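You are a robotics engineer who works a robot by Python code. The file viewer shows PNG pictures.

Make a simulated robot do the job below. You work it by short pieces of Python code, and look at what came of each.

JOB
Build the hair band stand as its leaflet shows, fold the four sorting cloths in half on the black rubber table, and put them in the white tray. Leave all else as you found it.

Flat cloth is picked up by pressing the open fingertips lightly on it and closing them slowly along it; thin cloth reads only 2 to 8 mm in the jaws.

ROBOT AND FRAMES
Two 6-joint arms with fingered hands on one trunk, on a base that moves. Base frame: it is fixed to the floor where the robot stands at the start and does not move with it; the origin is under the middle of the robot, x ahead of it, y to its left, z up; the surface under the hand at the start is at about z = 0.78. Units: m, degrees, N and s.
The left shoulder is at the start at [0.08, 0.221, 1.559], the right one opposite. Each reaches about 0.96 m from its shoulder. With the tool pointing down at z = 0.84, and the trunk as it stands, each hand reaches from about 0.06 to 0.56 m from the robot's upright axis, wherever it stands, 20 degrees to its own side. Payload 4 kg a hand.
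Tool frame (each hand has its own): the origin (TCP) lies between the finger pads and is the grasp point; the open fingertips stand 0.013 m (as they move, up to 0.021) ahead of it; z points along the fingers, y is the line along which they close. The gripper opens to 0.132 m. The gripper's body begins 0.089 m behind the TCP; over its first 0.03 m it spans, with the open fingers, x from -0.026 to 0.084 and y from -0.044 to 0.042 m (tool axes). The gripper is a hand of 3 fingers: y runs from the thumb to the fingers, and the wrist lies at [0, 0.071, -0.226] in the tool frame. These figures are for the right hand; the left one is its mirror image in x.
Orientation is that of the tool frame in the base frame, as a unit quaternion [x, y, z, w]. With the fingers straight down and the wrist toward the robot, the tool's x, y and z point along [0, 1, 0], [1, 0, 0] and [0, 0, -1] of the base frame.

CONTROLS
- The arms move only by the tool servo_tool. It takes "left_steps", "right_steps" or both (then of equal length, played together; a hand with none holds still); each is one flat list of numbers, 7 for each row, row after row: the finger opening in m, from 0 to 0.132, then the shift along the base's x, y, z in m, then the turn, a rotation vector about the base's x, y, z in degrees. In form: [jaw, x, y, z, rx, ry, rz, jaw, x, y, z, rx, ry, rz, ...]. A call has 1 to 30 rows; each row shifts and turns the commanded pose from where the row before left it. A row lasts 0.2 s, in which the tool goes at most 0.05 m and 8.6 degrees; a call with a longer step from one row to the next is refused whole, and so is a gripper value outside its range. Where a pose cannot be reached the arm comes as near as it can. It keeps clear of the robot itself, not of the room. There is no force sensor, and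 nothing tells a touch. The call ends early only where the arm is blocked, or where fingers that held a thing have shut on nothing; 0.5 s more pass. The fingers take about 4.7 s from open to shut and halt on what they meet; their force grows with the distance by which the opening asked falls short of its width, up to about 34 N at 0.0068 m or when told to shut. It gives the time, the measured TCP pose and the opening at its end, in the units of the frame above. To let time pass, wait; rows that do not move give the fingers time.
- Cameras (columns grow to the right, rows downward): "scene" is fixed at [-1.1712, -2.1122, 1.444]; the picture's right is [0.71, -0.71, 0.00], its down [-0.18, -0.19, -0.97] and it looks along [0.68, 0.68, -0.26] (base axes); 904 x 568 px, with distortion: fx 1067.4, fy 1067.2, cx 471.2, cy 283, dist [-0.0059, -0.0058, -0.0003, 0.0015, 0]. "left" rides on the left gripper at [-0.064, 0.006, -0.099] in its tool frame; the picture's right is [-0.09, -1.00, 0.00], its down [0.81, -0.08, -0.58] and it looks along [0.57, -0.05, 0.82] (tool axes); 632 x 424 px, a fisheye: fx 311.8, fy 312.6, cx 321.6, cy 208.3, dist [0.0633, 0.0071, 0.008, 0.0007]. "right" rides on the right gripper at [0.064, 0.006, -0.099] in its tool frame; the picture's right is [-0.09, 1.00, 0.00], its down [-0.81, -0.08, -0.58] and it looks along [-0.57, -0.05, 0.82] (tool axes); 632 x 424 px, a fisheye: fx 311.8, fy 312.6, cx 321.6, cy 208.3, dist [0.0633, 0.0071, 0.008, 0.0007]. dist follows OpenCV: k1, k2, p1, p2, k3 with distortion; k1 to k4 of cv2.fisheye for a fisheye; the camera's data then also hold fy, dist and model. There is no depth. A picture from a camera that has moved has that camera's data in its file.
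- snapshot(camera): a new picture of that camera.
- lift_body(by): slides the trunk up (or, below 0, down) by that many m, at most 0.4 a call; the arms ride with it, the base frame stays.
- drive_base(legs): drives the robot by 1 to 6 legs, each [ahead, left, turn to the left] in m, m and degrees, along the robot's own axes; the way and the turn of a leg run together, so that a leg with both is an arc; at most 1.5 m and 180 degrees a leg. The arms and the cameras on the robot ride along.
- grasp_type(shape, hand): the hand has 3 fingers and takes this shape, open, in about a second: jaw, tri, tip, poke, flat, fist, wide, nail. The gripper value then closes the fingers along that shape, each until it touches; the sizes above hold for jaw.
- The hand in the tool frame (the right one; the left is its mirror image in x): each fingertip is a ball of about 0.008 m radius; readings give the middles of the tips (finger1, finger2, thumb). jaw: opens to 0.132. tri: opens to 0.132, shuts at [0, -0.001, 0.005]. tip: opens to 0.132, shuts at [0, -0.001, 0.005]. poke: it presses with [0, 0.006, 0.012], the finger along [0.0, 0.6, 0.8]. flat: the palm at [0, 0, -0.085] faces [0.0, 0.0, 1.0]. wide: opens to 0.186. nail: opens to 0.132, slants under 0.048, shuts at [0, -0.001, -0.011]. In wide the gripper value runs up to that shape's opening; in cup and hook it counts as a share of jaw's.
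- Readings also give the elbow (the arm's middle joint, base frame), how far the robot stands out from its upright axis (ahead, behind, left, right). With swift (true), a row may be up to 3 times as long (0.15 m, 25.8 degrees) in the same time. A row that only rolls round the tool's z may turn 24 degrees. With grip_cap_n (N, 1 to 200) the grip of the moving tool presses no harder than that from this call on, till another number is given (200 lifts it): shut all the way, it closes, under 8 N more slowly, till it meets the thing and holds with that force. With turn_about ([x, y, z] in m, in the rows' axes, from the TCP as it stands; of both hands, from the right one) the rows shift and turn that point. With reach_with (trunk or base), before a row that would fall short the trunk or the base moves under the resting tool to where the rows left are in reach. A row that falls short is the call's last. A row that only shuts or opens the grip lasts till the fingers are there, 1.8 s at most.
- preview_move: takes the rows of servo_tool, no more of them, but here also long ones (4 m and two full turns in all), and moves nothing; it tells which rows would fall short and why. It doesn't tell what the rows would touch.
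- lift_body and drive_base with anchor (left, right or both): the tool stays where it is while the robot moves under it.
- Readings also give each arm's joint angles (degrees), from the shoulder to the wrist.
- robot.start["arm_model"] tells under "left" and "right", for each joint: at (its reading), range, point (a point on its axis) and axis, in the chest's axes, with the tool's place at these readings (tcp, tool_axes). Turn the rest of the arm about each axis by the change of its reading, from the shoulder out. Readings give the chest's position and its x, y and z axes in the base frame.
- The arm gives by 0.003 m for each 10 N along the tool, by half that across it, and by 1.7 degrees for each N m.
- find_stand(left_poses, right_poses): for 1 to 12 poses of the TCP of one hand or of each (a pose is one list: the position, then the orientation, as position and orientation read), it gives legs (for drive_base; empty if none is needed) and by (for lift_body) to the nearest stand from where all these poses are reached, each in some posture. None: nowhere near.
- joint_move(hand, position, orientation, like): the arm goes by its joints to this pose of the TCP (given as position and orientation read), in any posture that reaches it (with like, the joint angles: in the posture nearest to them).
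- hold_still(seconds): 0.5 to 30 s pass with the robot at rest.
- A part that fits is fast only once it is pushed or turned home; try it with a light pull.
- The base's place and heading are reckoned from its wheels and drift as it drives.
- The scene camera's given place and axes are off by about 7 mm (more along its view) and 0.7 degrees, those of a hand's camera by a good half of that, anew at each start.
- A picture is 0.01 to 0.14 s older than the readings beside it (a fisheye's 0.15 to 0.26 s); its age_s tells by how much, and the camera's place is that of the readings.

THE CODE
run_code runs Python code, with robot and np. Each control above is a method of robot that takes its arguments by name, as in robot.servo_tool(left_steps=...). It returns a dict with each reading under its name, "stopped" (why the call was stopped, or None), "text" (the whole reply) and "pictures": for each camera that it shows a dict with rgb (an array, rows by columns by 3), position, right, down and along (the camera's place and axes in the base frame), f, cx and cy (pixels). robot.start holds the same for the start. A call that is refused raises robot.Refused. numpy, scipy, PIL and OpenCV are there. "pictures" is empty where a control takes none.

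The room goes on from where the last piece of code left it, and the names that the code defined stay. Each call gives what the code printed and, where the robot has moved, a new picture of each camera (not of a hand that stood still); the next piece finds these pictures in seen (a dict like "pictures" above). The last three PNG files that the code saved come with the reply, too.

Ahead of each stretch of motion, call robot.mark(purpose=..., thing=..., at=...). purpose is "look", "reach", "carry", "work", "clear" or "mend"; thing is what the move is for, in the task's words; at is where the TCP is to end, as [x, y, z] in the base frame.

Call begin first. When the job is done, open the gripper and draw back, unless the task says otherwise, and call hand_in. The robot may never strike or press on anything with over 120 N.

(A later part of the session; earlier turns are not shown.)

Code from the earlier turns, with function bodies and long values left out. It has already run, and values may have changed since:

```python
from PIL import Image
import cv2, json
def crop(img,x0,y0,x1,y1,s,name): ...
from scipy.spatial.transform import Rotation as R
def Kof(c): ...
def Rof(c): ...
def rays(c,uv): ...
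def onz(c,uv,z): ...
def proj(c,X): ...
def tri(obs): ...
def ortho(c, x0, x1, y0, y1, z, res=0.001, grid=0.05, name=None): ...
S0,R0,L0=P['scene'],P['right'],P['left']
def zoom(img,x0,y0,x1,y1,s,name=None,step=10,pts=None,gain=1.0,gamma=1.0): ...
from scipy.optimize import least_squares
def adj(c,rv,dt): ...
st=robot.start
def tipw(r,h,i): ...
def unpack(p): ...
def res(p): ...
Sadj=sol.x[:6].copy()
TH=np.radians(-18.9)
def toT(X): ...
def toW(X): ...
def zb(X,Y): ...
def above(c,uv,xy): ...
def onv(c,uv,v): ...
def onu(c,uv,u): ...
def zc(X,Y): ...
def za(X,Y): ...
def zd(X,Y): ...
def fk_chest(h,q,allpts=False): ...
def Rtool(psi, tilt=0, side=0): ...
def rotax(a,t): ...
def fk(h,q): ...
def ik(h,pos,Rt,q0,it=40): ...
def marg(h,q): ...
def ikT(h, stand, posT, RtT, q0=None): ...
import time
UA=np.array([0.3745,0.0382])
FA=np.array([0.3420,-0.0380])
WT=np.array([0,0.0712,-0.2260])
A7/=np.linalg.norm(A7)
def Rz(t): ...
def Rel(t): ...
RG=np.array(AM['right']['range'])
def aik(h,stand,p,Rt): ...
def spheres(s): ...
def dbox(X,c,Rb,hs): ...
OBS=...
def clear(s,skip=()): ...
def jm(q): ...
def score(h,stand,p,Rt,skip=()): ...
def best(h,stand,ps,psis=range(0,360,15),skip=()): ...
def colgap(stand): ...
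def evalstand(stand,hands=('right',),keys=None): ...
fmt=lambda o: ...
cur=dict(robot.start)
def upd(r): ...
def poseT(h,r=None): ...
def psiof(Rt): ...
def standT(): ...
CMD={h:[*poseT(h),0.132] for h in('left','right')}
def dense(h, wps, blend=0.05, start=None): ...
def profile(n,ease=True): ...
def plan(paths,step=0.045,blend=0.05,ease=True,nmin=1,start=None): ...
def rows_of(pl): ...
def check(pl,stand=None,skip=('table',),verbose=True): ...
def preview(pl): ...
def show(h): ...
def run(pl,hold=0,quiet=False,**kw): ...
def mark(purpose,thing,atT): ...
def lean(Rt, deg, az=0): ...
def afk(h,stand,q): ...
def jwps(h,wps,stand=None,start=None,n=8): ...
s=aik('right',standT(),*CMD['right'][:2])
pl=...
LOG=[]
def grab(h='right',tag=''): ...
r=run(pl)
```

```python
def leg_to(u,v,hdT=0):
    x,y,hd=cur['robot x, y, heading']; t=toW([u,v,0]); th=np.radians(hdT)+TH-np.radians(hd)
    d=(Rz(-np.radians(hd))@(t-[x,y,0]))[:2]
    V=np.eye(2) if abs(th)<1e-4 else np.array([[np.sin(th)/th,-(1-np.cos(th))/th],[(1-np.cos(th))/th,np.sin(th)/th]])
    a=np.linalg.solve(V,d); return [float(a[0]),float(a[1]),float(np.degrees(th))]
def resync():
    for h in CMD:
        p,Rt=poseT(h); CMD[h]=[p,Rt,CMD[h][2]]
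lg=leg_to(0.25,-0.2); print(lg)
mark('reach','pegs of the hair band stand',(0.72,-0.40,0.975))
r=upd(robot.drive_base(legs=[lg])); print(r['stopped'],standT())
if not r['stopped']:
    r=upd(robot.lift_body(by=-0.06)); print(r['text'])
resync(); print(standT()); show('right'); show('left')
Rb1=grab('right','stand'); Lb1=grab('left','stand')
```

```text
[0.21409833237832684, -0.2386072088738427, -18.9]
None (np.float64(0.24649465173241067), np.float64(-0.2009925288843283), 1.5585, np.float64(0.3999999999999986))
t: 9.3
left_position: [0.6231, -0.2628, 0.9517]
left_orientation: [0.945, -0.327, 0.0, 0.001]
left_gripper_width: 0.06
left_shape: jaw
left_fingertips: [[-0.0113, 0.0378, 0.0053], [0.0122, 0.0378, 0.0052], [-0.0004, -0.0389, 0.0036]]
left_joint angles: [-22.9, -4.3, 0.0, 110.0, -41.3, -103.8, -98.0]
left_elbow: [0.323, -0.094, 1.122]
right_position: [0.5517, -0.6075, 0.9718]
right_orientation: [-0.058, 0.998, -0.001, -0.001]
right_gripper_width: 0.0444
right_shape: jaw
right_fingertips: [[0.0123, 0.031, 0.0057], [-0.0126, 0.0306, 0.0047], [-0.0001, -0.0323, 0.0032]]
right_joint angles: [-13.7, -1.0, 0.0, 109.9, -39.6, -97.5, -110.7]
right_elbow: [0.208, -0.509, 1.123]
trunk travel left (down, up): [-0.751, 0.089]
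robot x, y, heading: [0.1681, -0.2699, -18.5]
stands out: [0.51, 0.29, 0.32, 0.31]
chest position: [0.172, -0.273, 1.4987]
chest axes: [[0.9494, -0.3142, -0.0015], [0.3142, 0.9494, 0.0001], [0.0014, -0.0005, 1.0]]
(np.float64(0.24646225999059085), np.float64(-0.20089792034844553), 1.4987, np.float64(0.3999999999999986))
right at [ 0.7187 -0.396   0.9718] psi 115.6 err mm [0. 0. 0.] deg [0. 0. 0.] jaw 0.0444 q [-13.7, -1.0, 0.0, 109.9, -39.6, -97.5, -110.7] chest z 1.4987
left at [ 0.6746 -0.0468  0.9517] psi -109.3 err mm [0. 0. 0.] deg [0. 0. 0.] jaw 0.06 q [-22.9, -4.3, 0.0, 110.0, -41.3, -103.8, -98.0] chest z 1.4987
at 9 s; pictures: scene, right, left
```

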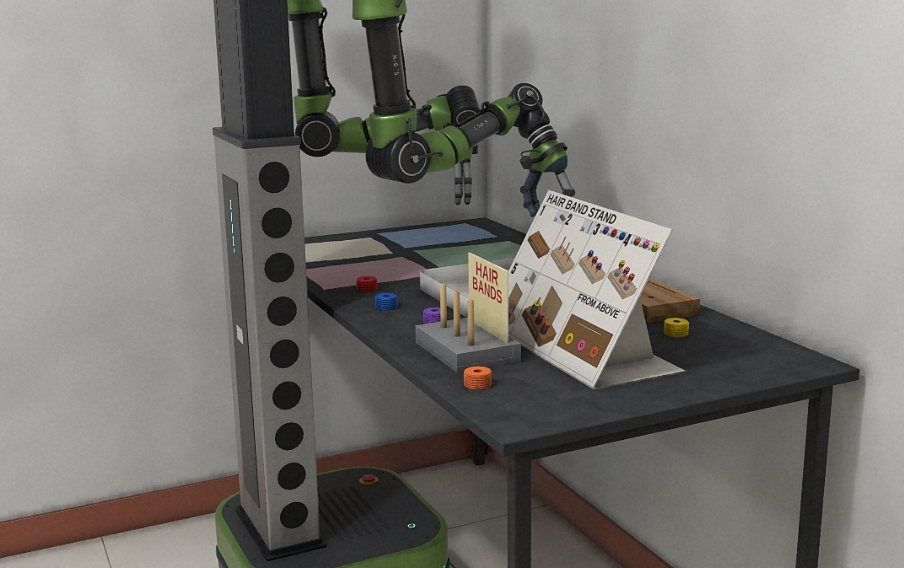

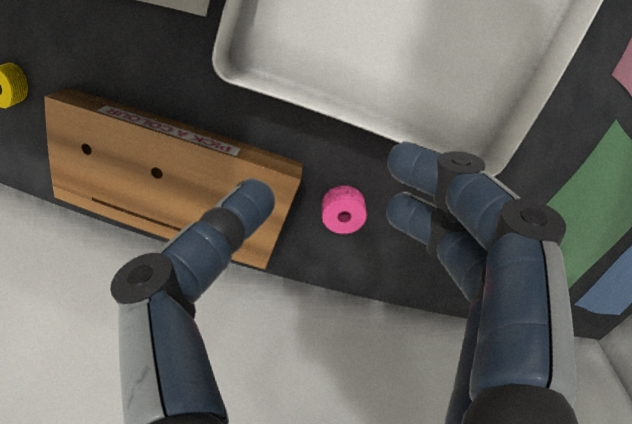

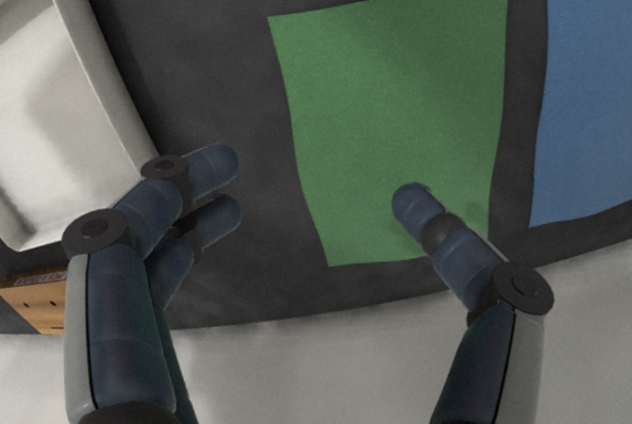

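```python
CAL={'right':np.zeros(6),'left':np.zeros(6),'scene':Sadj}
def CT(c,cal=None):
    # corrected camera, in table frame
    k=c.get('cam') or ('scene' if c['model']!='fisheye' else None); cal=CAL[k] if cal is None else cal
    d=adj(c,cal[:3],cal[3:])
    for a in('position','right','down','along'): d[a]=toT(d[a])
    return d
for c,k in((R0,'right'),(L0,'left'),(S0,'scene')): c['cam']=k
R0['pose']=poseT('right',st); L0['pose']=poseT('left',st)
ortho(CT(Rb1),0.70,1.0,-0.82,-0.26,0.816,0.0005,0.02,'a.png')
def tips(c,r=None,h='right'):
    p,Rt=c['pose']; return p+np.array((r or cur)[h+'_fingertips'])@Rt.T
def sphere_outline(c,X,r,n=24):
    d=X-c['position']; L=np.linalg.norm(d); d/=L; a=np.cross(d,[0.3,0.5,0.8]); a/=np.linalg.norm(a); b=np.cross(d,a)
    t=np.linspace(0,2*np.pi,n,endpoint=False); rr=r/np.sqrt(1-(r/L)**2)
    return proj(c,X+rr*(np.cos(t)[:,None]*a+np.sin(t)[:,None]*b))
c=CT(Rb1); pts=np.vstack([sphere_outline(c,X_,0.008) for X_ in tips(Rb1)])
zoom(Rb1,200,120,470,270,4.5,'b.png',pts=pts)
Sn=grab('scene'); 
print(proj(CT(Sn),tips(Rb1)),proj(CT(Sn),tips(Lb1,h='left')))
zoom(Sn,420,60,600,240,5,'c.png',pts=np.vstack([proj(CT(Sn),tips(Rb1)),proj(CT(Sn),tips(Lb1,h='left'))]))
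```

```text
[[531.0419 213.2009]
 [537.7496 210.9501]
 [558.3045 214.5968]] [[456.207  201.0472]
 [465.8718 200.7043]
 [457.3988 194.4418]]
at 9 s; pictures: a.png, b.png, c.png
```

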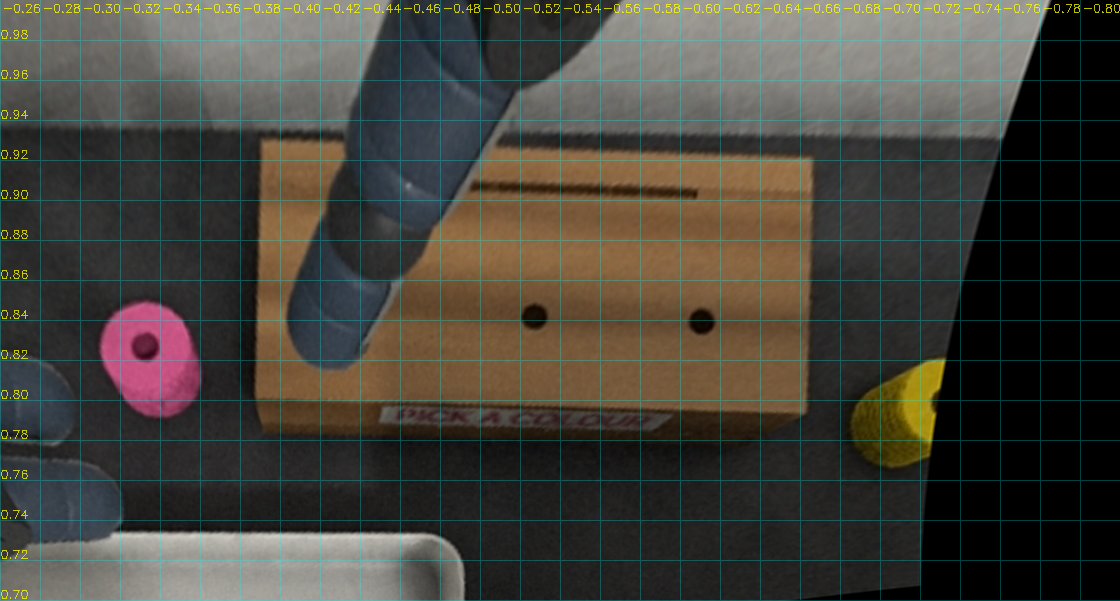

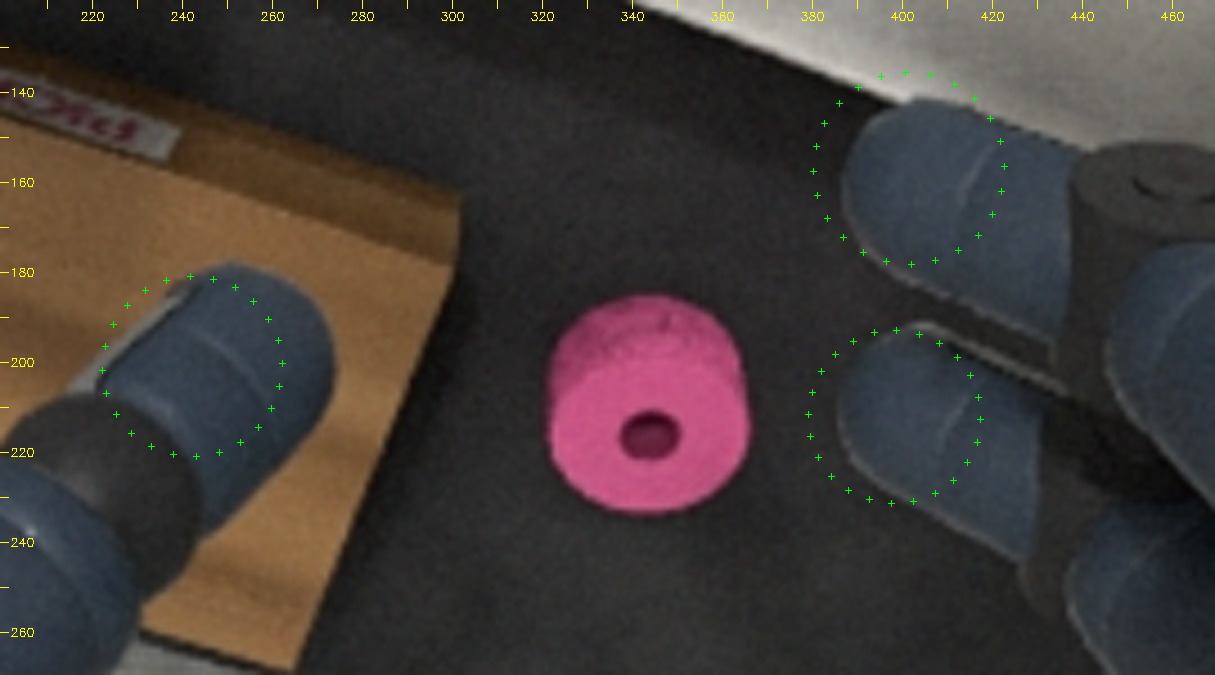

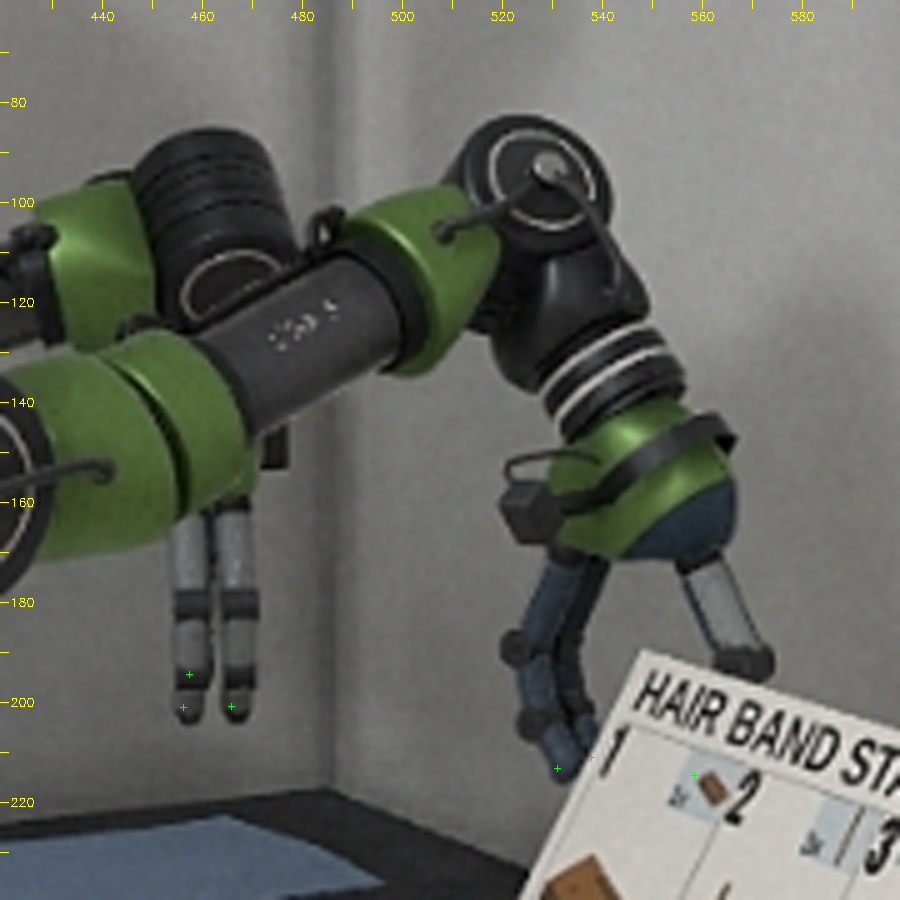

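```python
from scipy.sparse import lil_matrix
B7=np.array([-A7,[1,0,0],np.cross(-A7,[1,0,0])]).T
def Rx(t): c,s=np.cos(t),np.sin(t); return np.array([[1,0,0],[0,c,-s],[0,s,c]])
def state(h,stand,q):
    Rb=Rz(np.radians(stand[3])); sg=1 if h=='left' else -1; qq=q; q=np.radians(q)
    Sw=np.array(stand[:3])+Rb@[0.080,0.221*sg,0]; b=q[1]-np.pi/2; Ry=Rb@Rz(q[0]*sg)
    Ru=Ry@Rel(b); Rf=Ry@Rel(b+q[3]); E=Sw+Ru@[UA[0],0,UA[1]]; W=E+Rf@[FA[0],0,FA[1]]
    Rt=Rf@Rx(-sg*q[4])@Rel(q[5])@Rx(sg*q[6])@B7.T
    return dict(q=np.array(qq),S=Sw,E=E,W=W,Ru=Ru,Rf=Rf,Rt=Rt,p=W-Rt@WT,d=np.linalg.norm(W-Sw),h=h,stand=stand)
LOAD={'left':[],'right':[]}; JAW={'left':0.03,'right':0.03}
def spheres(s):
    h=s['h']; sx=1 if h=='right' else -1; j=JAW[h]
    tu=np.linspace(0.1,0.33,5); A=np.c_[s['S']+tu[:,None]*s['Ru'][:,0],np.full(5,0.048)]
    B=np.c_[s['E']+np.array([-0.025,0.025])[:,None]*s['Ru'][:,1],[0.058,0.058]]
    f=np.array([(0.29,0.046),(0.25,0.044),(0.22,0.04),(0.19,0.034),(0.16,0.032),(0.13,0.034),(0.10,0.039),(0.07,0.04),(0.04,0.04),(0,0.047)])
    C=np.c_[s['W']-f[:,:1]*s['Rf'][:,0],f[:,1]]
    k=0.042+j*0.25; m=0.02+j*0.44
    H=np.array([(0,0.039,-0.188,0.042),(0,0.02,-0.16,0.04),(0,0,-0.125,0.046),(0.066*sx,0.006,-0.112,0.024),(0.012,k,-0.04,0.013),(-0.012,k,-0.04,0.013),(0,-k,-0.04,0.013),(0.012,m,-0.01,0.011),(-0.012,m,-0.01,0.011),(0,-m,-0.01,0.011),(0.012,j/2+0.008,0.005,0.008),(-0.012,j/2+0.008,0.005,0.008),(0,-j/2-0.008,0.005,0.008)]+LOAD[h])
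    return np.vstack([A,B,C,np.c_[s['p']+H[:,:3]@s['Rt'].T,H[:,3]]])
def box(u0,u1,v0,v1,z0,z1): return (np.array([u0+u1,v0+v1,z0+z1])/2,np.eye(3),np.abs([u1-u0,v1-v0,z1-z0])/2)
OBS['tray']=box(0.49,0.74,-0.50,-0.22,0.78,0.827); OBS['holder']=box(0.336,0.465,-0.75,-0.54,0.78,0.815); OBS['base']=box(0.795,0.93,-0.665,-0.388,0.78,0.817)
def optpath(h,stand,qa,qb,N=12,m=0.03,skip=(),via=None,wt=1.0,verbose=True,tiltmax=30):
    idx=[0,1,3,4,5,6]; qs=[np.array(qa)]+([np.array(v) for v in via] if via else [])+[np.array(qb)]
    Q=np.stack([np.interp(np.linspace(0,len(qs)-1,N+2),range(len(qs)),np.array(qs)[:,k]) for k in range(7)],1)
    def knot(q):
        s=state(h,stand,q); o=clear(s,skip); mj=np.minimum(q-RG[:,0],RG[:,1]-q)[idx]
        tl=np.degrees(np.arccos(np.clip(-s['Rt'][2,2],-1,1)))
        return np.r_[np.maximum(m-np.array(list(o.values())),0)*12,np.maximum(9-mj,0)*0.03,max(q[5]+15,0)*0.03,max(tl-tiltmax,0)*0.02,s['Rt'][:2,2]*0.05*wt],s['p']
    def full(x): Qn=Q.copy(); Qn[1:-1][:,idx]=x.reshape(N,6); return Qn
    cache={}
    def rs(x):
        Qn=full(x); ks=[]
        for q in Qn:
            key=q.tobytes()
            if key not in cache: cache[key]=knot(q)
            ks.append(cache[key])
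        Pp=np.array([k[1] for k in ks])
        return np.r_[np.concatenate([k[0] for k in ks[1:-1]]),np.diff(Qn[:,idx],axis=0).ravel()*0.004,np.diff(Qn[:,idx],2,axis=0).ravel()*0.006,np.diff(Pp,axis=0).ravel()*1.5,np.diff(Pp,2,axis=0).ravel()*3]
    so=least_squares(rs,Q[1:-1][:,idx].ravel(),diff_step=None,x_scale=10,max_nfev=40)
    Qn=full(so.x); S=[state(h,stand,q) for q in Qn]
    if verbose:
        w={}
        for s in S[1:-1]:
            o=clear(s,skip); o['joint']=jm(s['q'])
            for k,v in o.items(): w[k]=min(w.get(k,99),v)
        print('cost %.3f'%so.cost,'len %.2f'%np.linalg.norm(np.diff([s['p'] for s in S],axis=0),axis=1).sum(),'jlen',np.round(np.abs(np.diff(Qn,axis=0)).sum(0)),' '.join('%s %.3f'%(k,v) for k,v in w.items() if v<0.05 or k=='joint'))
    return S
PEG=[(0,0,z,0.006) for z in (0.02,0.045,0.07,0.09)]
LOAD['right']=PEG; JAW['right']=0.012
t0=time.time()
for stand,pa,pb in [(standT(),150,250),(standT(),180,225),((0.246,-0.10,1.499,0),80,110),((0.246,-0.05,1.499,0),80,120)]:
    a=aik('right',stand,(0.38,-0.594,0.94),Rtool(pa)); b=aik('right',stand,(0.84,-0.61,0.94),Rtool(pb)); v=aik('right',stand,(0.6,-0.40,0.97),Rtool(pb))
    print(stand,np.round(a['q']),np.round(b['q']),{k:round(x,3) for k,x in clear(a).items() if x<0.04})
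    S=optpath('right',stand,a['q'],b['q'],via=[v['q']])
    print(np.array([[*s['p'],psiof(s['Rt']),np.degrees(np.arccos(-s['Rt'][2,2]))] for s in S[::2]]).round(2).tolist())
print(time.time()-t0)
```

```text
(np.float64(0.24646225999059085), np.float64(-0.20089792034844553), 1.4987, np.float64(0.3999999999999986)) [  94.  -39.    0.  132.   36.  -76. -113.] [ 28.  28.   0.  66.  40. -97. -86.] {'sign': np.float64(0.027), 'holder': np.float64(0.029)}
cost 0.107 len 0.66 jlen [91. 67.  0. 72. 24. 44. 30.] leaflet 0.026 sign 0.022 tray 0.030 base 0.030 col 0.026 joint 7.010
[[0.38, -0.59, 0.94, 150.0, 0.0], [0.47, -0.6, 0.99, -174.13, 10.61], [0.54, -0.54, 0.99, -144.5, 8.98], [0.6, -0.45, 0.98, -114.57, 3.25], [0.67, -0.43, 0.96, -106.83, 4.26], [0.75, -0.48, 0.95, -107.56, 4.11], [0.81, -0.57, 0.94, -109.03, 1.33]]
(np.float64(0.24646225999059085), np.float64(-0.20089792034844553), 1.4987, np.float64(0.3999999999999986)) [ 97. -33.   0. 130.  40. -99. -90.] [  28.   22.    0.   74.   38.  -84. -108.] {'sign': np.float64(0.023), 'holder': np.float64(0.029)}
cost 0.088 len 0.64 jlen [87. 55.  0. 61. 21. 31. 84.] leaflet 0.028 sign 0.024 base 0.041 col 0.024 joint 7.765
[[0.38, -0.59, 0.94, 180.0, 0.0], [0.42, -0.58, 0.99, 174.41, 15.73], [0.52, -0.54, 1.0, -171.92, 23.89], [0.58, -0.47, 1.02, -149.9, 21.08], [0.65, -0.42, 1.01, -133.66, 17.08], [0.73, -0.46, 0.98, -130.27, 11.83], [0.8, -0.56, 0.95, -133.85, 4.51]]
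(0.246, -0.1, 1.499, 0) [ 72. -26.   0. 126. -19. -65. 149.] [ 24.  25.   0.  69. -30. -67. 130.] {'sign': np.float64(0.038), 'holder': np.float64(0.029), 'col': np.float64(0.011)}
cost 0.069 len 0.60 jlen [87. 54.  0. 67. 37. 60. 41.] leaflet 0.029 sign 0.028 tray 0.048 base 0.034 col 0.027 joint 12.128
[[0.38, -0.59, 0.94, 80.0, 0.0], [0.44, -0.55, 0.99, 95.33, 18.45], [0.52, -0.5, 1.01, 112.08, 15.7], [0.59, -0.45, 1.0, 124.03, 9.36], [0.67, -0.45, 0.98, 123.11, 12.11], [0.75, -0.5, 0.96, 116.42, 11.9], [0.81, -0.57, 0.95, 111.68, 5.31]]
(0.246, -0.05, 1.499, 0) [ 75. -18.   0. 120. -17. -66. 153.] [ 30.  28.   0.  65. -22. -59. 145.] {'sign': np.float64(0.038), 'holder': np.float64(0.029), 'col': np.float64(0.036)}
cost 0.054 len 0.58 jlen [80. 48.  0. 69. 42. 52. 15.] leaflet 0.029 sign 0.028 base 0.034 col 0.029 joint 15.888
code19:56: RuntimeWarning: invalid value encountered in arccos
  print(np.array([[*s['p'],psiof(s['Rt']),np.degrees(np.arccos(-s['Rt'][2,2]))] for s in S[::2]]).round(2).tolist())
[[0.38, -0.59, 0.94, 80.0, nan], [0.45, -0.53, 0.98, 95.74, 12.36], [0.52, -0.48, 0.99, 111.08, 13.9], [0.59, -0.44, 0.99, 125.52, 13.57], [0.67, -0.46, 0.98, 128.6, 16.99], [0.74, -0.51, 0.96, 125.62, 15.52], [0.81, -0.58, 0.95, 121.82, 6.62]]
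2.5080387592315674
at 9 s; pictures: none, as the robot has not moved
```

```python
LOAD['right']=[]; stand=standT()
TK2={'peg1':[(0.38,-0.594,0.89),(0.38,-0.594,0.94)],'peg2':[(0.38,-0.655,0.89),(0.38,-0.655,0.94)],'peg3':[(0.38,-0.713,0.89),(0.38,-0.713,0.94)],'h1p':[(0.843,-0.444,0.89),(0.843,-0.444,0.94)],'h3p':[(0.84,-0.611,0.89),(0.84,-0.611,0.94)],'h1':[(0.843,-0.444,0.838)],'h2':[(0.841,-0.527,0.838)],'h3':[(0.84,-0.611,0.838)],'red':[(0.385,-0.16,0.803)],'blue':[(0.37,-0.32,0.803)],'purple':[(0.418,-0.466,0.803)],'orange':[(0.338,-0.828,0.803)],'yellow':[(0.80,-0.745,0.803)],'pink':[(0.83,-0.332,0.803)]}
for k,ps in TK2.items():
    JAW['right']=0.03 if 'p' in k[:3] and k not in('pink','purple') else 0.065
    out=[]
    for psi in range(0,360,15):
        rr=[score('right',stand,p,Rtool(psi),skip=('table','holder','base') if k not in('yellow','pink','purple') else ('table',)) for p in ps]
        r=min(rr,key=lambda t:t[0])
        if r[0]>0.004: out.append('%s%d:%d%s'%('+' if r[1]['q'][6]>0 else '-',psi,r[0]*1000,r[2][:2]))
    print(k,' '.join(out))
```

```text
peg1 -120:18co -135:16si -150:9si -165:4si -195:4si
peg2 -120:27si -135:16si -150:9si -165:4si -195:4si
peg3 +45:8si +60:16si +75:19co +90:20jo -120:34si -135:21si -150:10si -165:4si -195:4si
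h1p +60:4jo +75:25jo +90:49jo +105:74jo +120:91tr +135:89tr +150:78jo +165:23jo -195:42jo -210:45le -225:42le -240:44le -255:46le -270:41jo -285:18jo
h3p +45:18jo +60:38jo +75:51le +90:46le +105:42le +120:37le +135:34le +150:13jo -180:32le -195:34le -210:37le -225:43le -240:50le -255:45jo -270:23jo -285:6jo
h1 +45:12re +60:34re +75:60re +90:82tr +105:70tr +120:60tr +135:52tr +150:47tr +165:36jo -195:29le -210:21le -225:18le -240:20le -255:25le -270:34le -285:46le -300:26re -315:6re
h2 +45:12re +60:37re +75:60le +90:55le +105:48le +120:39le +135:27le +150:14le -225:7le -240:16le -255:27le -270:38le -285:23re
h3 +60:18re +75:42le +90:29le +105:19le +120:12le +135:5le -195:4le -210:9le -225:18le -240:30le -255:26re
red -0:49jo -15:27jo -30:9jo +120:4jo +135:20jo +150:41jo +165:44jo +180:42jo +195:43jo +210:48jo +225:57jo +240:70jo -270:54jo -285:67tr -300:56tr -315:50tr -330:52tr -345:50tr
blue -0:32jo -15:19jo -30:9jo +105:9jo +120:19jo +135:32jo +150:27jo +165:14jo +225:24jo +240:55si -255:55si -270:61jo -285:67jo -300:69tr -315:59tr -330:52tr -345:49jo
purple +30:8co +45:14tr +60:20ho +75:16ho +90:14ho +105:16ho +120:20ho +135:22tr
orange +0:69si +15:66si +30:63si +45:61si +60:65si +75:62jo -105:45jo -120:37jo -135:30jo -150:26jo -165:23jo -180:24jo -195:26jo -210:29jo -225:24jo -240:12jo -255:5jo +285:4jo +300:10jo +315:21jo +330:36jo +345:56jo
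yellow +90:9ls
pink +135:10ba +150:20ba +165:21tr +180:22tr -210:10ba
at 9 s; pictures: none, as the robot has not moved
```

```python
TK2['signp']=[(0.447,-0.65,0.945),(0.447,-0.65,0.99)]; TK2['signs']=[(0.906,-0.528,0.945),(0.906,-0.528,1.0)]
def table(h,stand,keys=None):
    print('==',h,stand)
    for k,ps in TK2.items():
        if keys and k not in keys: continue
        JAW[h]=0.03 if ('p' in k[:3] and k not in('pink','purple')) or 'sign' in k else 0.065
        out=[]
        for psi in ([180] if 'sign' in k else range(0,360,15)):
            rr=[score(h,stand,p,Rtool(psi),skip=('table','holder','base','tray')+(('sign',) if k[0]=='h' or 'sign' in k else ())) for p in ps]
            r=min(rr,key=lambda t:t[0])
            if r[0]>0.012: out.append('%s%d:%d%s'%('+' if r[1]['q'][6]>0 else '-',psi,r[0]*1000,r[2][:2]))
        print(k,' '.join(out))
table('right',(0.246,-0.07,1.499,0))
table('left',(0.246,-0.50,1.499,0))
table('right',(0.246,-0.50,1.499,0))
```

```text
== right (0.246, -0.07, 1.499, 0)
peg1 +60:19si +75:23co +90:19jo -120:27si -135:16si
peg2 +60:16si +75:27si -120:27si -135:16si
peg3 +60:16si +75:27si -120:34si -135:21si
h1p +60:30jo +75:53jo +90:78jo +105:103jo +120:106le +135:82jo +150:28jo -180:39jo -195:73le -210:66le -225:64le -240:68le -255:49jo -270:26jo
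h3p +75:35re +90:61ls +105:61ls +120:58le +135:29jo -165:44jo -180:47le -195:51le -210:57re -225:27re
h1 +60:21re +75:50re +90:78re +105:105re +120:111wa +135:102wa +150:42jo -180:56jo -195:55le -210:46le -225:43le -240:48le -255:44re -270:16re
h2 +75:23re +90:52re +105:77re +120:66le +135:52le -165:25jo -180:16le -195:13le -210:19le -225:30le -240:15re
h3 +105:28re +120:37le +135:26le -165:18le -180:20le -195:22re
red -0:31jo -15:16jo +120:19jo +135:35jo +150:48jo +165:39jo +180:35jo +195:36jo +210:46jo +225:69jo +240:42jo -255:62si -270:73jo -285:80jo -300:87jo -315:95jo -330:72jo -345:50jo
blue +30:27jo +45:34jo +60:43jo +75:52jo +90:60jo +105:59jo +120:54jo -225:37jo -240:30co
purple +0:14co -150:13co -165:26co -180:26si -195:17si -210:19si -225:30si -240:21jo
orange +15:30re +30:57re +45:61si +60:65si +75:62jo -105:48jo -120:42jo -135:37jo -150:34jo -165:32jo
yellow 
pink +75:33re +90:60re +105:87re +120:112re +135:115wa +150:103si +165:32jo -195:78jo -210:106wa -225:103wa -240:91wa -255:70re -270:43re -285:17re
signp -180:39jo
signs -180:31wa
== left (0.246, -0.5, 1.499, 0)
peg1 -60:19si -75:27si -90:17jo +120:27si +135:16si
peg2 -60:16si -75:27si +120:27si +135:16si
peg3 -60:16si -75:27si +120:29si +135:21si
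h1p -45:14jo -60:33jo -75:56jo -90:66wa -105:70wa -120:78wa -135:78jo -150:23jo +180:44jo +195:75le +210:68le +225:66le +240:70le +255:48jo +270:26jo
h3p -75:26re -90:55re -105:72le -120:61le -135:25jo +165:47le +180:49le +195:54le +210:45re +225:14re
h1 -60:18re -75:46re -90:66wa -105:70wa -120:78wa -135:90wa -150:37jo +180:62jo +195:56le +210:48le +225:45le +240:51le +255:36re
h2 -75:17re -90:46re -105:71re -120:68le -135:54le +165:28le +180:18le +195:15le +210:21le +225:33le
h3 -105:19re -120:38re -135:30le +165:21le +180:24le
red -120:21jo -135:37jo -150:48jo -165:38jo -180:33jo -195:34jo -210:45jo -225:21co
blue -0:17jo -15:24jo -30:30co +210:12jo +225:39jo +240:35jo +255:26jo +270:19jo +285:14jo -345:13jo
purple -0:19si -15:18si -30:26si -45:40si -60:57si -75:50si -90:40si -105:36si +135:48le +150:45le +165:47le +180:54le +195:61si +210:61si +225:38jo +240:19jo
orange -15:13re -30:40re -45:61si -60:65si -75:60co +105:47co +120:41co +135:35co +150:29co +165:17re
yellow 
pink -75:34re -90:61re -105:83wa -120:91wa -135:103wa -150:98jo -165:25jo +195:85jo +210:106wa +225:114le +240:93re +255:66re +270:39re +285:13re
signp +180:39jo
signs +180:31wa
== right (0.246, -0.5, 1.499, 0)
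peg1 +225:18si +240:29si -255:28si -270:27si -285:27si -300:16si
peg2 +225:15jo -240:17jo -300:16si
peg3 +135:17jo -225:16si
h1p +120:35re +135:66re +150:56le +165:47le +180:42le +195:28jo -225:42jo -240:46le -255:51le -270:56le -285:59re -300:28re
h3p +90:29jo +105:46le +120:41le +135:36le +150:32le +165:30le +180:22jo -210:30le -225:32le -240:35le -255:39le -270:42le -285:43jo -300:20jo
h1 +150:33re +165:23le +180:15le +195:12le -225:18le -240:25le -255:36le -270:27re
h2 +105:18re +120:33le +135:20le -240:13le -255:21le -270:30le -285:40re
h3 +75:19re +90:40le +105:27le +120:17le -255:15le -270:23le -285:34le -300:34re
red +210:30re +225:51re +240:58co +255:29jo -285:70re -300:55re -315:34re
blue -0:71jo -15:49jo -30:30jo -45:16jo +120:15jo +135:28jo +150:44jo +165:40jo +180:39jo +195:39jo +210:42jo +225:47jo +240:55jo +255:23jo -285:82jo -300:80co -315:76co -330:73co -345:73co
purple -0:38jo -15:18jo +120:12jo +135:30jo +150:45le +165:41si +180:26si +195:17si +210:19si +225:30si +240:40jo -270:35si -285:37si -300:35si -315:41si -330:45le -345:43le
orange -105:22jo
yellow +30:14re +45:26le +60:13le -300:17le -315:23re
pink 
signp 
signs +180:31wa
at 9 s; pictures: none, as the robot has not moved
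```

```python
rk=['h1','h2','h3','red','blue','purple','orange','yellow','pink']
for stand in [(0.255,-0.26,1.50,0),(0.255,-0.32,1.52,0),(0.255,-0.38,1.52,0)]:
    table('right',stand,rk); table('left',stand,['signp','signs','red','blue','pink','h1','h2'])
table('right',(0.22,-0.06,1.50,0),['peg1','peg2','peg3','h1p','h3p','purple','h3','h2','h1','blue','red'])
```

```text
== right (0.255, -0.26, 1.5, 0)
h1 +45:12re +60:32re +75:56re +90:77le +105:75le +120:73le +135:66le +150:55le +165:43le -195:18le -255:15le -270:22le -285:32le -300:45le -315:22re
h2 +45:26re +60:49re +75:43le +90:38le +105:32le +120:25le +135:14le -255:18le -270:26le -285:37le -300:32re -315:13re
h3 +45:18re +60:43le +75:31le +90:21le +105:14le -240:17le -255:28le -270:41le -285:20re
red -0:58jo -15:36jo -30:17jo +135:20jo +150:40jo +165:41jo +180:39jo +195:40jo +210:43jo +225:50jo +240:60jo +255:12jo -270:27jo -285:96jo -300:105jo -315:105co -330:96co -345:84jo
blue -0:47jo -15:28jo -30:12jo +135:22jo +150:27jo +165:19jo +180:12jo +210:14jo +225:27jo +240:49jo -270:71si -285:83jo -300:89jo -315:97jo -330:97jo -345:70jo
purple +60:19jo +75:30jo +90:40si +105:36si +120:40si +135:48le +150:45le +165:41si +180:26si
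orange +0:68si +15:65si +30:63si +45:61si +60:63co +75:59co -105:41jo -120:31jo -135:23jo -150:18jo -165:17jo -180:17jo -195:20jo -210:24jo -225:13jo +315:12jo +330:29jo +345:50jo
yellow +75:13ls
pink +105:30re +120:58re +135:84re +150:106wa +165:100wa +180:66jo -210:48jo -225:69le -240:61le -255:57le -270:57le -285:37re
== left (0.255, -0.26, 1.5, 0)
h1 
h2 
red -0:33jo -15:52jo -30:73jo -45:90jo -60:82jo -75:75jo -90:68jo -105:55si +120:56si +135:50jo +150:27jo +165:19jo +180:21jo +195:27jo +210:38jo +225:33jo +240:18jo -345:18jo
blue -0:59jo -15:85jo -30:104co -45:111jo -60:104jo -75:93jo -90:20jo +105:25jo +120:50jo +135:39jo +150:32jo +165:29jo +180:28jo +195:31jo +210:34jo +225:15jo -330:16jo -345:36jo
pink -105:26re -120:45re -135:56re +165:55re +180:43re +195:25re
signp +180:49re
signs 
== right (0.255, -0.32, 1.52, 0)
h1 +90:33re +105:61re +120:65le +135:56le +150:46le +165:34le +180:23le -240:18le -255:26le -270:36le -285:45re -300:19re
h2 +60:15re +75:40re +90:43le +105:33le +120:24le +135:13le -240:17le -255:25le -270:36le -285:45re -300:20re
h3 +60:25re +75:47le +90:34le +105:24le +120:16le -225:12le -240:22le -255:32le -270:45le -285:24re
red -0:76jo -15:54jo -30:37jo -45:23jo -60:15jo +105:15jo +120:23jo +135:37jo +150:46jo +165:42jo +180:41jo +195:42jo +210:45jo +225:50jo +240:58jo +255:20jo -270:19jo -285:88jo -300:84co -315:79co -330:76co -345:75co
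blue -0:62jo -15:40jo -30:22jo +135:26jo +150:33jo +165:26jo +180:23jo +195:22jo +210:26jo +225:35jo +240:50jo +255:23jo -270:46jo -285:95si -300:115jo -315:113co -330:104co -345:87jo
purple -0:21jo -15:13jo +75:16jo +90:25jo +105:36si +120:40si +135:48le +150:45le +165:41si +180:26si +195:17si +210:19si -225:30si -240:45si -255:41si -270:29co -285:32co -300:35si -315:41si -330:45le -345:32jo
orange +0:73co +15:59co +30:46co +45:38co +60:36co +75:40co -105:38jo -120:26jo -135:17jo -195:14jo -210:20jo -225:18jo +315:17jo +330:33jo +345:54jo
yellow +75:13ls
pink +135:17re +150:41re +165:62re +180:77re +195:25jo -210:20jo -225:56le -240:51le -255:43re -270:18re
== left (0.255, -0.32, 1.52, 0)
h1 -135:19re +165:15re
h2 
red -0:29jo -15:38jo -30:50jo -45:41co -60:18co +135:45jo +210:30jo +225:50jo +240:41jo +255:31jo +270:23jo +285:17jo +300:14jo -315:14jo -330:16jo -345:21jo
blue -0:62jo -15:87jo -30:104co -45:113co -60:115jo -75:95si -90:46jo +105:23jo +120:50jo +135:35jo +150:26jo +165:22jo +180:23jo +195:26jo +210:33jo +225:26jo -330:22jo -345:40jo
pink -105:32re -120:52re -135:65re +165:40jo +180:61re +195:45re +210:24re
signp +180:63jo
signs 
== right (0.255, -0.38, 1.52, 0)
h1 +105:27re +120:55re +135:48le +150:38le +165:25le +180:16le -225:13le -240:21le -255:29le -270:40le -285:35re
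h2 +75:21re +90:47re +105:34le +120:23le +135:13le -240:17le -255:24le -270:35le -285:47le -300:23re
h3 +60:21re +75:46re +90:36le +105:25le +120:17le -240:18le -255:26le -270:37le -285:42re -300:18re
red -0:88jo -15:69jo -30:53re -45:36re -60:24re -75:17re +90:17re +105:23re +120:34re +135:49co +150:45co +165:43jo +180:42jo +195:43jo +210:46jo +225:50jo +240:57jo +255:25jo -270:13jo -285:68co -300:69co -315:72co -330:77co -345:84co
blue -0:67jo -15:44jo -30:26jo +135:25jo +150:36jo +165:31jo +180:28jo +195:29jo +210:32jo +225:39jo +240:50jo +255:28jo -270:23jo -285:93jo -300:104jo -315:111jo -330:104co -345:93jo
purple -0:32jo -15:18jo +105:20jo +120:35jo +135:48le +150:45le +165:41si +180:26si +195:17si +210:19si +225:30si -255:41si -270:35si -285:37si -300:35si -315:41si -330:45le -345:43le
orange +0:31co +15:21co +30:14co +45:13co +60:18co +75:29co -105:34jo -120:17jo -210:13jo -225:17jo +315:16jo +330:32jo +345:43co
yellow +60:21ls +75:13ls -270:20re
pink +165:18re +180:35re +195:46re -225:44re -240:32re -255:14re
== left (0.255, -0.38, 1.52, 0)
h1 -105:33re -120:52re -135:65jo +165:57jo +180:54re +195:35re
h2 
red -0:20jo -135:49jo +225:49jo +240:62jo +255:55jo +270:47jo +285:40jo +300:33jo +315:28jo +330:24jo +345:21jo
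blue -0:55jo -15:77jo -30:104jo -45:101jo -60:93jo -75:87jo -90:63si +120:49jo +135:27jo +150:14jo +180:12jo +195:19jo +210:27jo +225:30jo +240:17jo -330:21jo -345:36jo
pink -90:30re -105:55re -120:76re -135:88si -150:40jo +180:79si +195:84re +210:65re +225:41re +240:15re
signp +180:53jo
signs +180:14re
== right (0.22, -0.06, 1.5, 0)
peg1 +60:19si +75:30co +90:27co -120:27si -135:16si
peg2 +60:16si +75:27si +90:23jo -120:27si -135:16si
peg3 +60:16si +75:27si +90:16jo -120:34si -135:21si
h1p +60:36re +75:62jo +90:86jo +105:108le +120:106le +135:83jo +150:28jo -180:41jo -195:75le -210:69le -225:68le -240:73le -255:57jo -270:29re
h3p +90:17re +105:43re +120:63re +135:33jo -165:45jo -180:54le -195:38re
h1 +90:35re +105:62re +120:86re +135:102wa +150:44jo -180:60jo -195:56le -210:49le -225:47le -240:28re
h2 +105:33re +120:55re +135:55le -165:27jo -180:21le -195:19le -210:26re
h3 +135:14re -165:12re
red -0:20jo +105:15jo +120:31jo +135:49jo +150:72jo +165:70jo +180:70jo +195:77jo +210:76jo +225:63si -240:33jo -255:74jo -270:80jo -285:87jo -300:94jo -315:80jo -330:56jo -345:36jo
blue +30:15co +45:37jo +60:50jo +75:66jo +90:71jo +105:64jo +120:57jo +135:50jo -165:34co -180:45jo -195:44co -210:25co
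purple +0:21jo +15:19co -180:18co -195:17si -210:19si -225:30si -240:27jo
at 9 s; pictures: none, as the robot has not moved
```

```python
OBS['lsup']=(np.array([0.645,-0.722,0.87]),Rel(np.radians(110)),np.array([0.105,0.11,0.018]))
for stand in [(0.22,-0.24,1.50,16),(0.22,-0.2,1.50,16),(0.21,-0.2,1.52,22)]:
    table('right',stand)
    LOAD['right']=PEG; JAW['right']=0.012
    a=aik('right',stand,(0.38,-0.594,0.94),Rtool(80)); b=aik('right',stand,(0.84,-0.61,0.94),Rtool(100)); v=aik('right',stand,(0.6,-0.40,0.97),Rtool(120))
    print(np.round(a['q']),colgap(stand))
    S=optpath('right',stand,a['q'],b['q'],via=[v['q']])
    print(np.array([[*s['p'],psiof(s['Rt']),np.degrees(np.arccos(min(1,-s['Rt'][2,2])))] for s in S[::2]]).round(2).tolist())
    LOAD['right']=[]
```

```text
== right (0.22, -0.24, 1.5, 16)
peg1 +75:20co +90:29jo
peg2 +60:16si +75:27si
peg3 +60:16si +75:27si
h1p +75:17jo +90:42jo +105:68jo +120:94jo +135:90le +150:80le +165:27jo -195:39jo -210:43le -225:39le -240:39le -255:40le -270:36jo -285:12jo
h3p +60:30jo +75:39le +90:38le +105:35le +120:32le +135:31le +150:12jo -180:29le -195:30le -210:33le -225:37le -240:42le -255:36jo -270:14jo
h1 +0:16jo +15:17jo +30:21jo +45:30jo +60:43jo +75:62jo +90:84jo +105:89le +120:86le +135:78le +150:66le +165:40jo -195:27le -210:19le -225:15le -240:16le -255:19le -270:24le -285:31le -300:40jo -315:28jo -330:20jo -345:16jo
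h2 +0:16re +15:24re +30:31jo +45:41jo +60:51le +75:49le +90:47le +105:43le +120:35le +135:24le +150:12le -255:16le -270:24le -285:31le -300:35jo -315:27jo -330:19re -345:14re
h3 +30:16re +45:39re +60:35le +75:26le +90:18le +105:12le -240:19le -255:29le -270:42le -285:21re
red -0:61jo -15:37jo -30:17jo +135:13jo +150:32jo +165:55jo +180:71jo +195:70jo +210:73jo +225:80jo +240:92jo +255:35jo -270:13jo -285:99jo -300:127co -315:117co -330:106co -345:87jo
blue -0:51jo -15:34jo -30:20jo +135:19jo +150:32jo +165:27jo +180:14jo +240:21jo +255:57jo -270:51si -285:61jo -300:67jo -315:75jo -330:82jo -345:71jo
purple +60:17co +75:46co +90:40si +105:36si +120:40si +135:48jo -225:22jo -240:45jo -255:30co
orange +0:25jo +15:25jo +30:22jo +45:18jo +315:14jo +330:19jo +345:23jo
yellow +75:22le
pink +60:18re +75:39re +90:63re +105:89re +120:116re +135:115wa +150:106wa +165:100wa +180:39jo -210:71jo -225:81le -240:75le -255:71le -270:69le -285:70le -300:52re -315:29re
signp -180:17jo
signs 
[ 86. -46.   0. 135. -23. -55. 142.] 0.061421661898325014
cost 0.099 len 0.62 jlen [83. 62.  0. 65. 64. 76. 70.] leaflet 0.027 sign 0.025 base 0.046 col 0.026 joint 8.068
[[0.38, -0.59, 0.94, 80.0, 0.0], [0.47, -0.57, 1.01, 98.18, 29.24], [0.57, -0.5, 1.05, 140.17, 24.05], [0.64, -0.46, 1.06, 149.41, 13.14], [0.7, -0.47, 1.03, 134.09, 7.76], [0.76, -0.52, 1.0, 117.42, 4.51], [0.81, -0.58, 0.96, 104.95, 1.75]]
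== right (0.22, -0.2, 1.5, 16)
peg1 +60:19si +75:32si
peg2 +60:16si +75:27si
peg3 +60:16si +75:27si
h1p +75:25jo +90:50jo +105:76jo +120:102jo +135:100le +150:64jo -195:55le -210:49le -225:46le -240:47le -255:48le -270:29jo
h3p +45:18jo +60:40jo +75:47le +90:44le +105:41le +120:36le +135:33le -165:13jo -180:31le -195:33le -210:37le -225:42le -240:47le -255:34jo -270:13jo
h1 +0:18jo +15:20jo +30:25jo +45:35jo +60:50jo +75:69jo +90:92jo +105:104le +120:99le +135:88le +150:75le +165:18jo -195:35le -210:27le -225:24le -240:24le -255:28le -270:35le -285:43le -300:37jo -315:26jo -330:21jo -345:18jo
h2 +15:13re +30:29re +45:50jo +60:64le +75:62le +90:60le +105:55le +120:45le +135:32le +150:19le -240:13le -255:21le -270:30le -285:41le -300:27re -315:12re
h3 +45:22re +60:46le +75:35le +90:27le +105:19le -225:18le -240:28le -255:41re -270:14re
red -0:57jo -15:35jo -30:16jo +135:14jo +150:33jo +165:55jo +180:66jo +195:65jo +210:68jo +225:77jo +240:90jo +255:35jo -270:24jo -285:98si -300:114jo -315:121jo -330:114jo -345:84jo
blue -0:40jo -15:29jo -30:20jo -45:13jo +120:15jo +135:23jo +150:23jo -315:27co -330:55co -345:53jo
purple -135:26co -225:16jo -240:33jo -255:21jo -270:12jo
orange +0:23jo +15:22jo +30:20jo +45:16jo +315:13jo +330:18jo +345:21jo
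yellow +90:19le
pink +45:16re +60:34re +75:56re +90:81re +105:107re +120:124wa +135:115wa +150:106wa +165:88jo +180:14jo -195:19jo -210:92jo -225:91le -240:86le -255:83wa -270:80wa -285:79re -300:54re -315:32re -330:15re
signp -180:14jo
signs -180:25jo
[ 91. -39.   0. 132. -18. -58. 151.] 0.061421661898325014
cost 0.100 len 0.60 jlen [107.  59.   0.  61.  42.  77.  37.] leaflet 0.027 sign 0.022 tray 0.047 holder 0.041 base 0.036 col 0.026 joint 8.026
[[0.38, -0.59, 0.94, 80.0, 0.0], [0.48, -0.54, 0.96, 94.24, 31.15], [0.55, -0.47, 0.99, 111.03, 25.04], [0.6, -0.43, 0.99, 118.32, 13.96], [0.68, -0.45, 0.98, 114.12, 9.83], [0.75, -0.51, 0.97, 107.76, 8.99], [0.81, -0.58, 0.95, 102.24, 3.98]]
== right (0.21, -0.2, 1.52, 22)
peg1 +60:19si +75:20jo
peg2 +60:16si
peg3 +60:14jo
h1p +60:12jo +75:35jo +90:60jo +105:86jo +120:106le +135:107le +150:60jo -195:62le -210:55le -225:54le -240:55le -255:57jo -270:32jo
h3p +45:29jo +60:51jo +75:61le +90:57le +105:52le +120:46le +135:41le -165:22jo -180:39le -195:41le -210:45le -225:52le -240:60le -255:39jo -270:19jo
h1 +15:15re +30:28re +45:46re +60:61jo +75:80jo +90:103jo +105:111wa +120:106le +135:93le +150:80le -180:18jo -195:42le -210:33le -225:31le -240:33le -255:40le -270:48le -285:58le -300:44re -315:26re -330:14re
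h2 +30:13re +45:35re +60:60re +75:76le +90:71le +105:63le +120:52le +135:39le +150:26le -225:15le -240:24le -255:35le -270:47le -285:26re
h3 +60:29re +75:52le +90:41le +105:31le +120:21le +135:13le -195:12le -210:19le -225:29le -240:42re -255:15re
red -0:68jo -15:46jo -30:27jo -45:13jo +135:21jo +150:38jo +165:59jo +180:75jo +195:73jo +210:75jo +225:83jo +240:97si +255:57jo -270:15jo -285:85si -300:110jo -315:116jo -330:113co -345:94jo
blue -0:48jo -15:40jo -30:32jo -45:26jo -60:22jo -75:20jo +90:19jo +105:21jo +120:24jo +135:29jo +150:18jo -270:16jo -345:38co
purple -255:19jo -270:15jo
orange 
yellow +105:19le
pink +60:24re +75:46re +90:71re +105:96re +120:121re +135:115wa +150:106wa +165:86jo -195:31jo -210:97si -225:95le -240:90le -255:83wa -270:80wa -285:63re -300:39re -315:19re
signp 
signs -180:31wa
[102. -36.   0. 128. -15. -54. 156.] 0.05793716626896214
cost 0.069 len 0.61 jlen [73. 53.  0. 63. 46. 80. 54.] leaflet 0.028 sign 0.028 base 0.039 col 0.028 joint 8.909
[[0.38, -0.59, 0.94, 80.0, 0.0], [0.44, -0.54, 0.99, 93.88, 20.3], [0.52, -0.49, 1.02, 120.04, 31.18], [0.59, -0.44, 1.02, 142.92, 27.48], [0.66, -0.45, 1.0, 135.19, 20.27], [0.74, -0.51, 0.98, 119.38, 12.56], [0.81, -0.57, 0.95, 105.51, 4.35]]
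at 9 s; pictures: none, as the robot has not moved
```

```python
lg=leg_to(0.232,-0.06,0.4); print(lg)
mark('reach','pegs of the hair band stand',(0.705,-0.255,0.972))
r=upd(robot.drive_base(legs=[lg])); print(r['stopped'],standT())
resync(); show('right'); show('left')
Rc1=grab('right','standA'); Lc1=grab('left','standA')
stand=standT(); JAW['right']=0.04; LOAD['right']=[]
a=aik('right',stand,*CMD['right'][:2]); b=aik('right',stand,(0.375,-0.585,0.955),Rtool(80))
S=optpath('right',stand,a['q'],b['q'],m=0.04)
print(np.array([[*s['p'],psiof(s['Rt']),np.degrees(np.arccos(min(1,-s['Rt'][2,2])))] for s in S]).round(3))
```

```text
[-0.013478262498122605, 0.14099545156700644, 3.1805546814635168e-15]
None (np.float64(0.23376598352606134), np.float64(-0.06656812259702989), 1.4987, np.float64(0.5))
right at [ 0.7033 -0.2582  0.9718] psi 115.4 err mm [0. 0. 0.] deg [0. 0. 0.] jaw 0.0444 q [-13.7, -1.1, 0.0, 109.9, -39.6, -97.4, -110.7] chest z 1.4987
left at [0.6599 0.0918 0.951 ] psi -109.4 err mm [0. 0. 0.] deg [0. 0. 0.] jaw 0.06 q [-22.8, -4.3, 0.0, 110.0, -41.3, -103.8, -98.0] chest z 1.4987
cost 0.033 len 0.48 jlen [87. 21.  0. 23. 21. 44. 41.] sign 0.039 col 0.038 joint 9.852
[[  0.703  -0.258   0.972 115.438   0.324]
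 [  0.678  -0.288   0.975 112.206   2.44 ]
 [  0.652  -0.317   0.979 108.631   4.643]
 [  0.626  -0.346   0.984 104.715   6.708]
 [  0.6    -0.374   0.988 100.482   8.641]
 [  0.572  -0.401   0.993  95.993  10.428]
 [  0.545  -0.427   0.997  91.362  12.032]
 [  0.517  -0.452   1.001  86.777  13.388]
 [  0.489  -0.476   1.003  82.533  14.381]
 [  0.462  -0.5     1.003  79.067  14.784]
 [  0.436  -0.523   0.999  76.846  14.454]
 [  0.413  -0.547   0.988  76.515  12.915]
 [  0.393  -0.569   0.972  77.896   8.832]
 [  0.375  -0.585   0.955  80.      0.   ]]
at 11 s; pictures: scene, right, left
```

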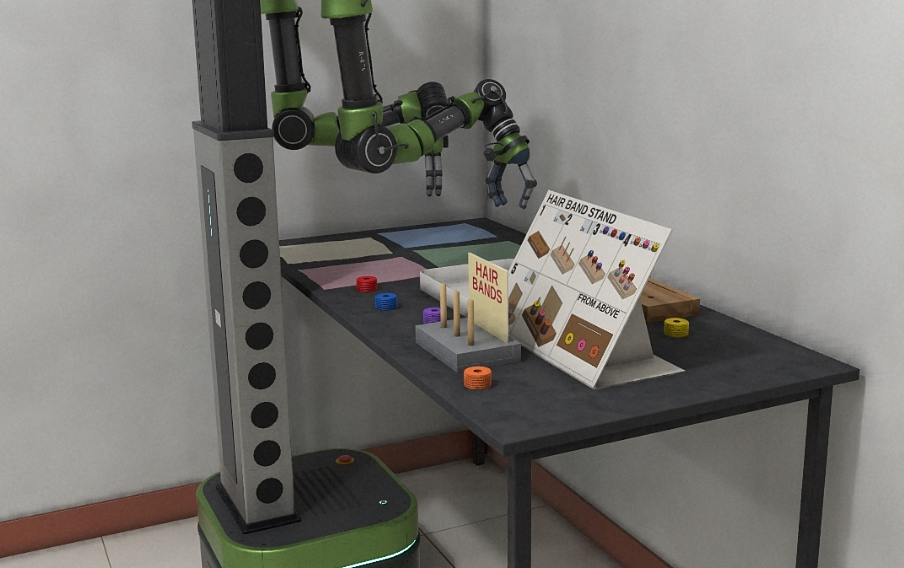

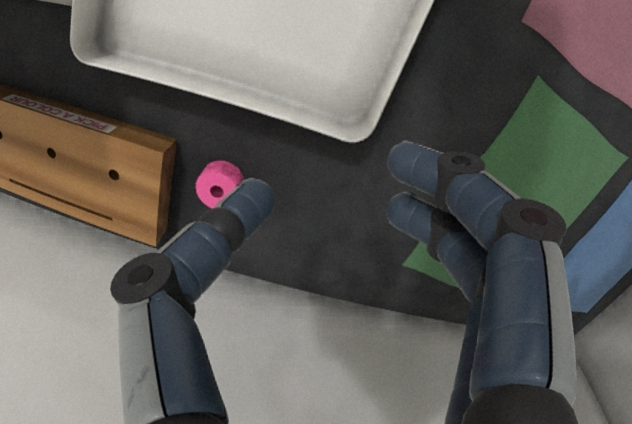

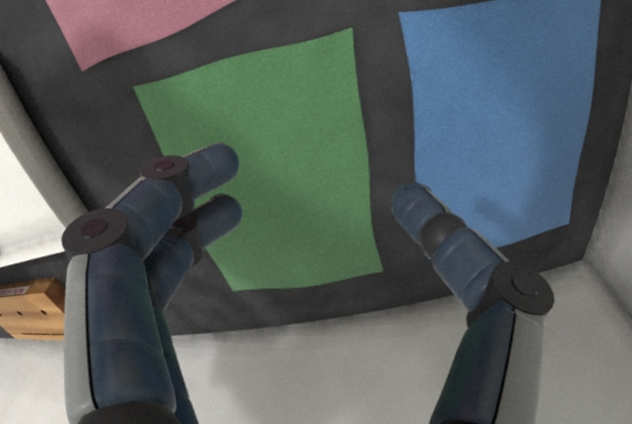

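```python
def s2w(S,j0=None,j1=None):
    n=len(S); return [(s['p'],s['Rt'],None if j1 is None else j0+(j1-j0)*(i+1)/n) for i,s in enumerate(S)]
Speg=S
pl=plan({'right':s2w(S[1:11],0.045,0.04)},blend=0.015); check(pl); r=preview(pl)
if 'every row' in r['text']:
    mark('reach','first peg',S[10]['p']); run(pl); Rc2=grab('right','topeg')
    Image.fromarray(cv2.resize(Rc2['rgb'][::-1,::-1],None,fx=2,fy=2,interpolation=cv2.INTER_CUBIC)).save('a.png')
```

```text
right 10 rows; leaflet 0.063@5 sign 0.039@10 col 0.039@8 joint 9.878@6 sing 97.837@0 | max dq 10.0 end [ 53. -14.   0. 128. -28. -99. 142.]
every row is in reach
right fingertips at the last pose, as now bent (base frame): [[0.248, -0.605, 1.001], [0.269, -0.617, 0.997], [0.226, -0.664, 0.989]]
right at [ 0.4357 -0.5254  0.998 ] psi 76.7 err mm [ 0.  -2.4 -0.9] deg [ 0.26 -0.23 -0.15] jaw 0.0398 q [53.9, -14.0, 0.0, 127.9, -28.0, -98.6, -142.6] chest z 1.4987
at 14 s; pictures: scene, right, a.png
```

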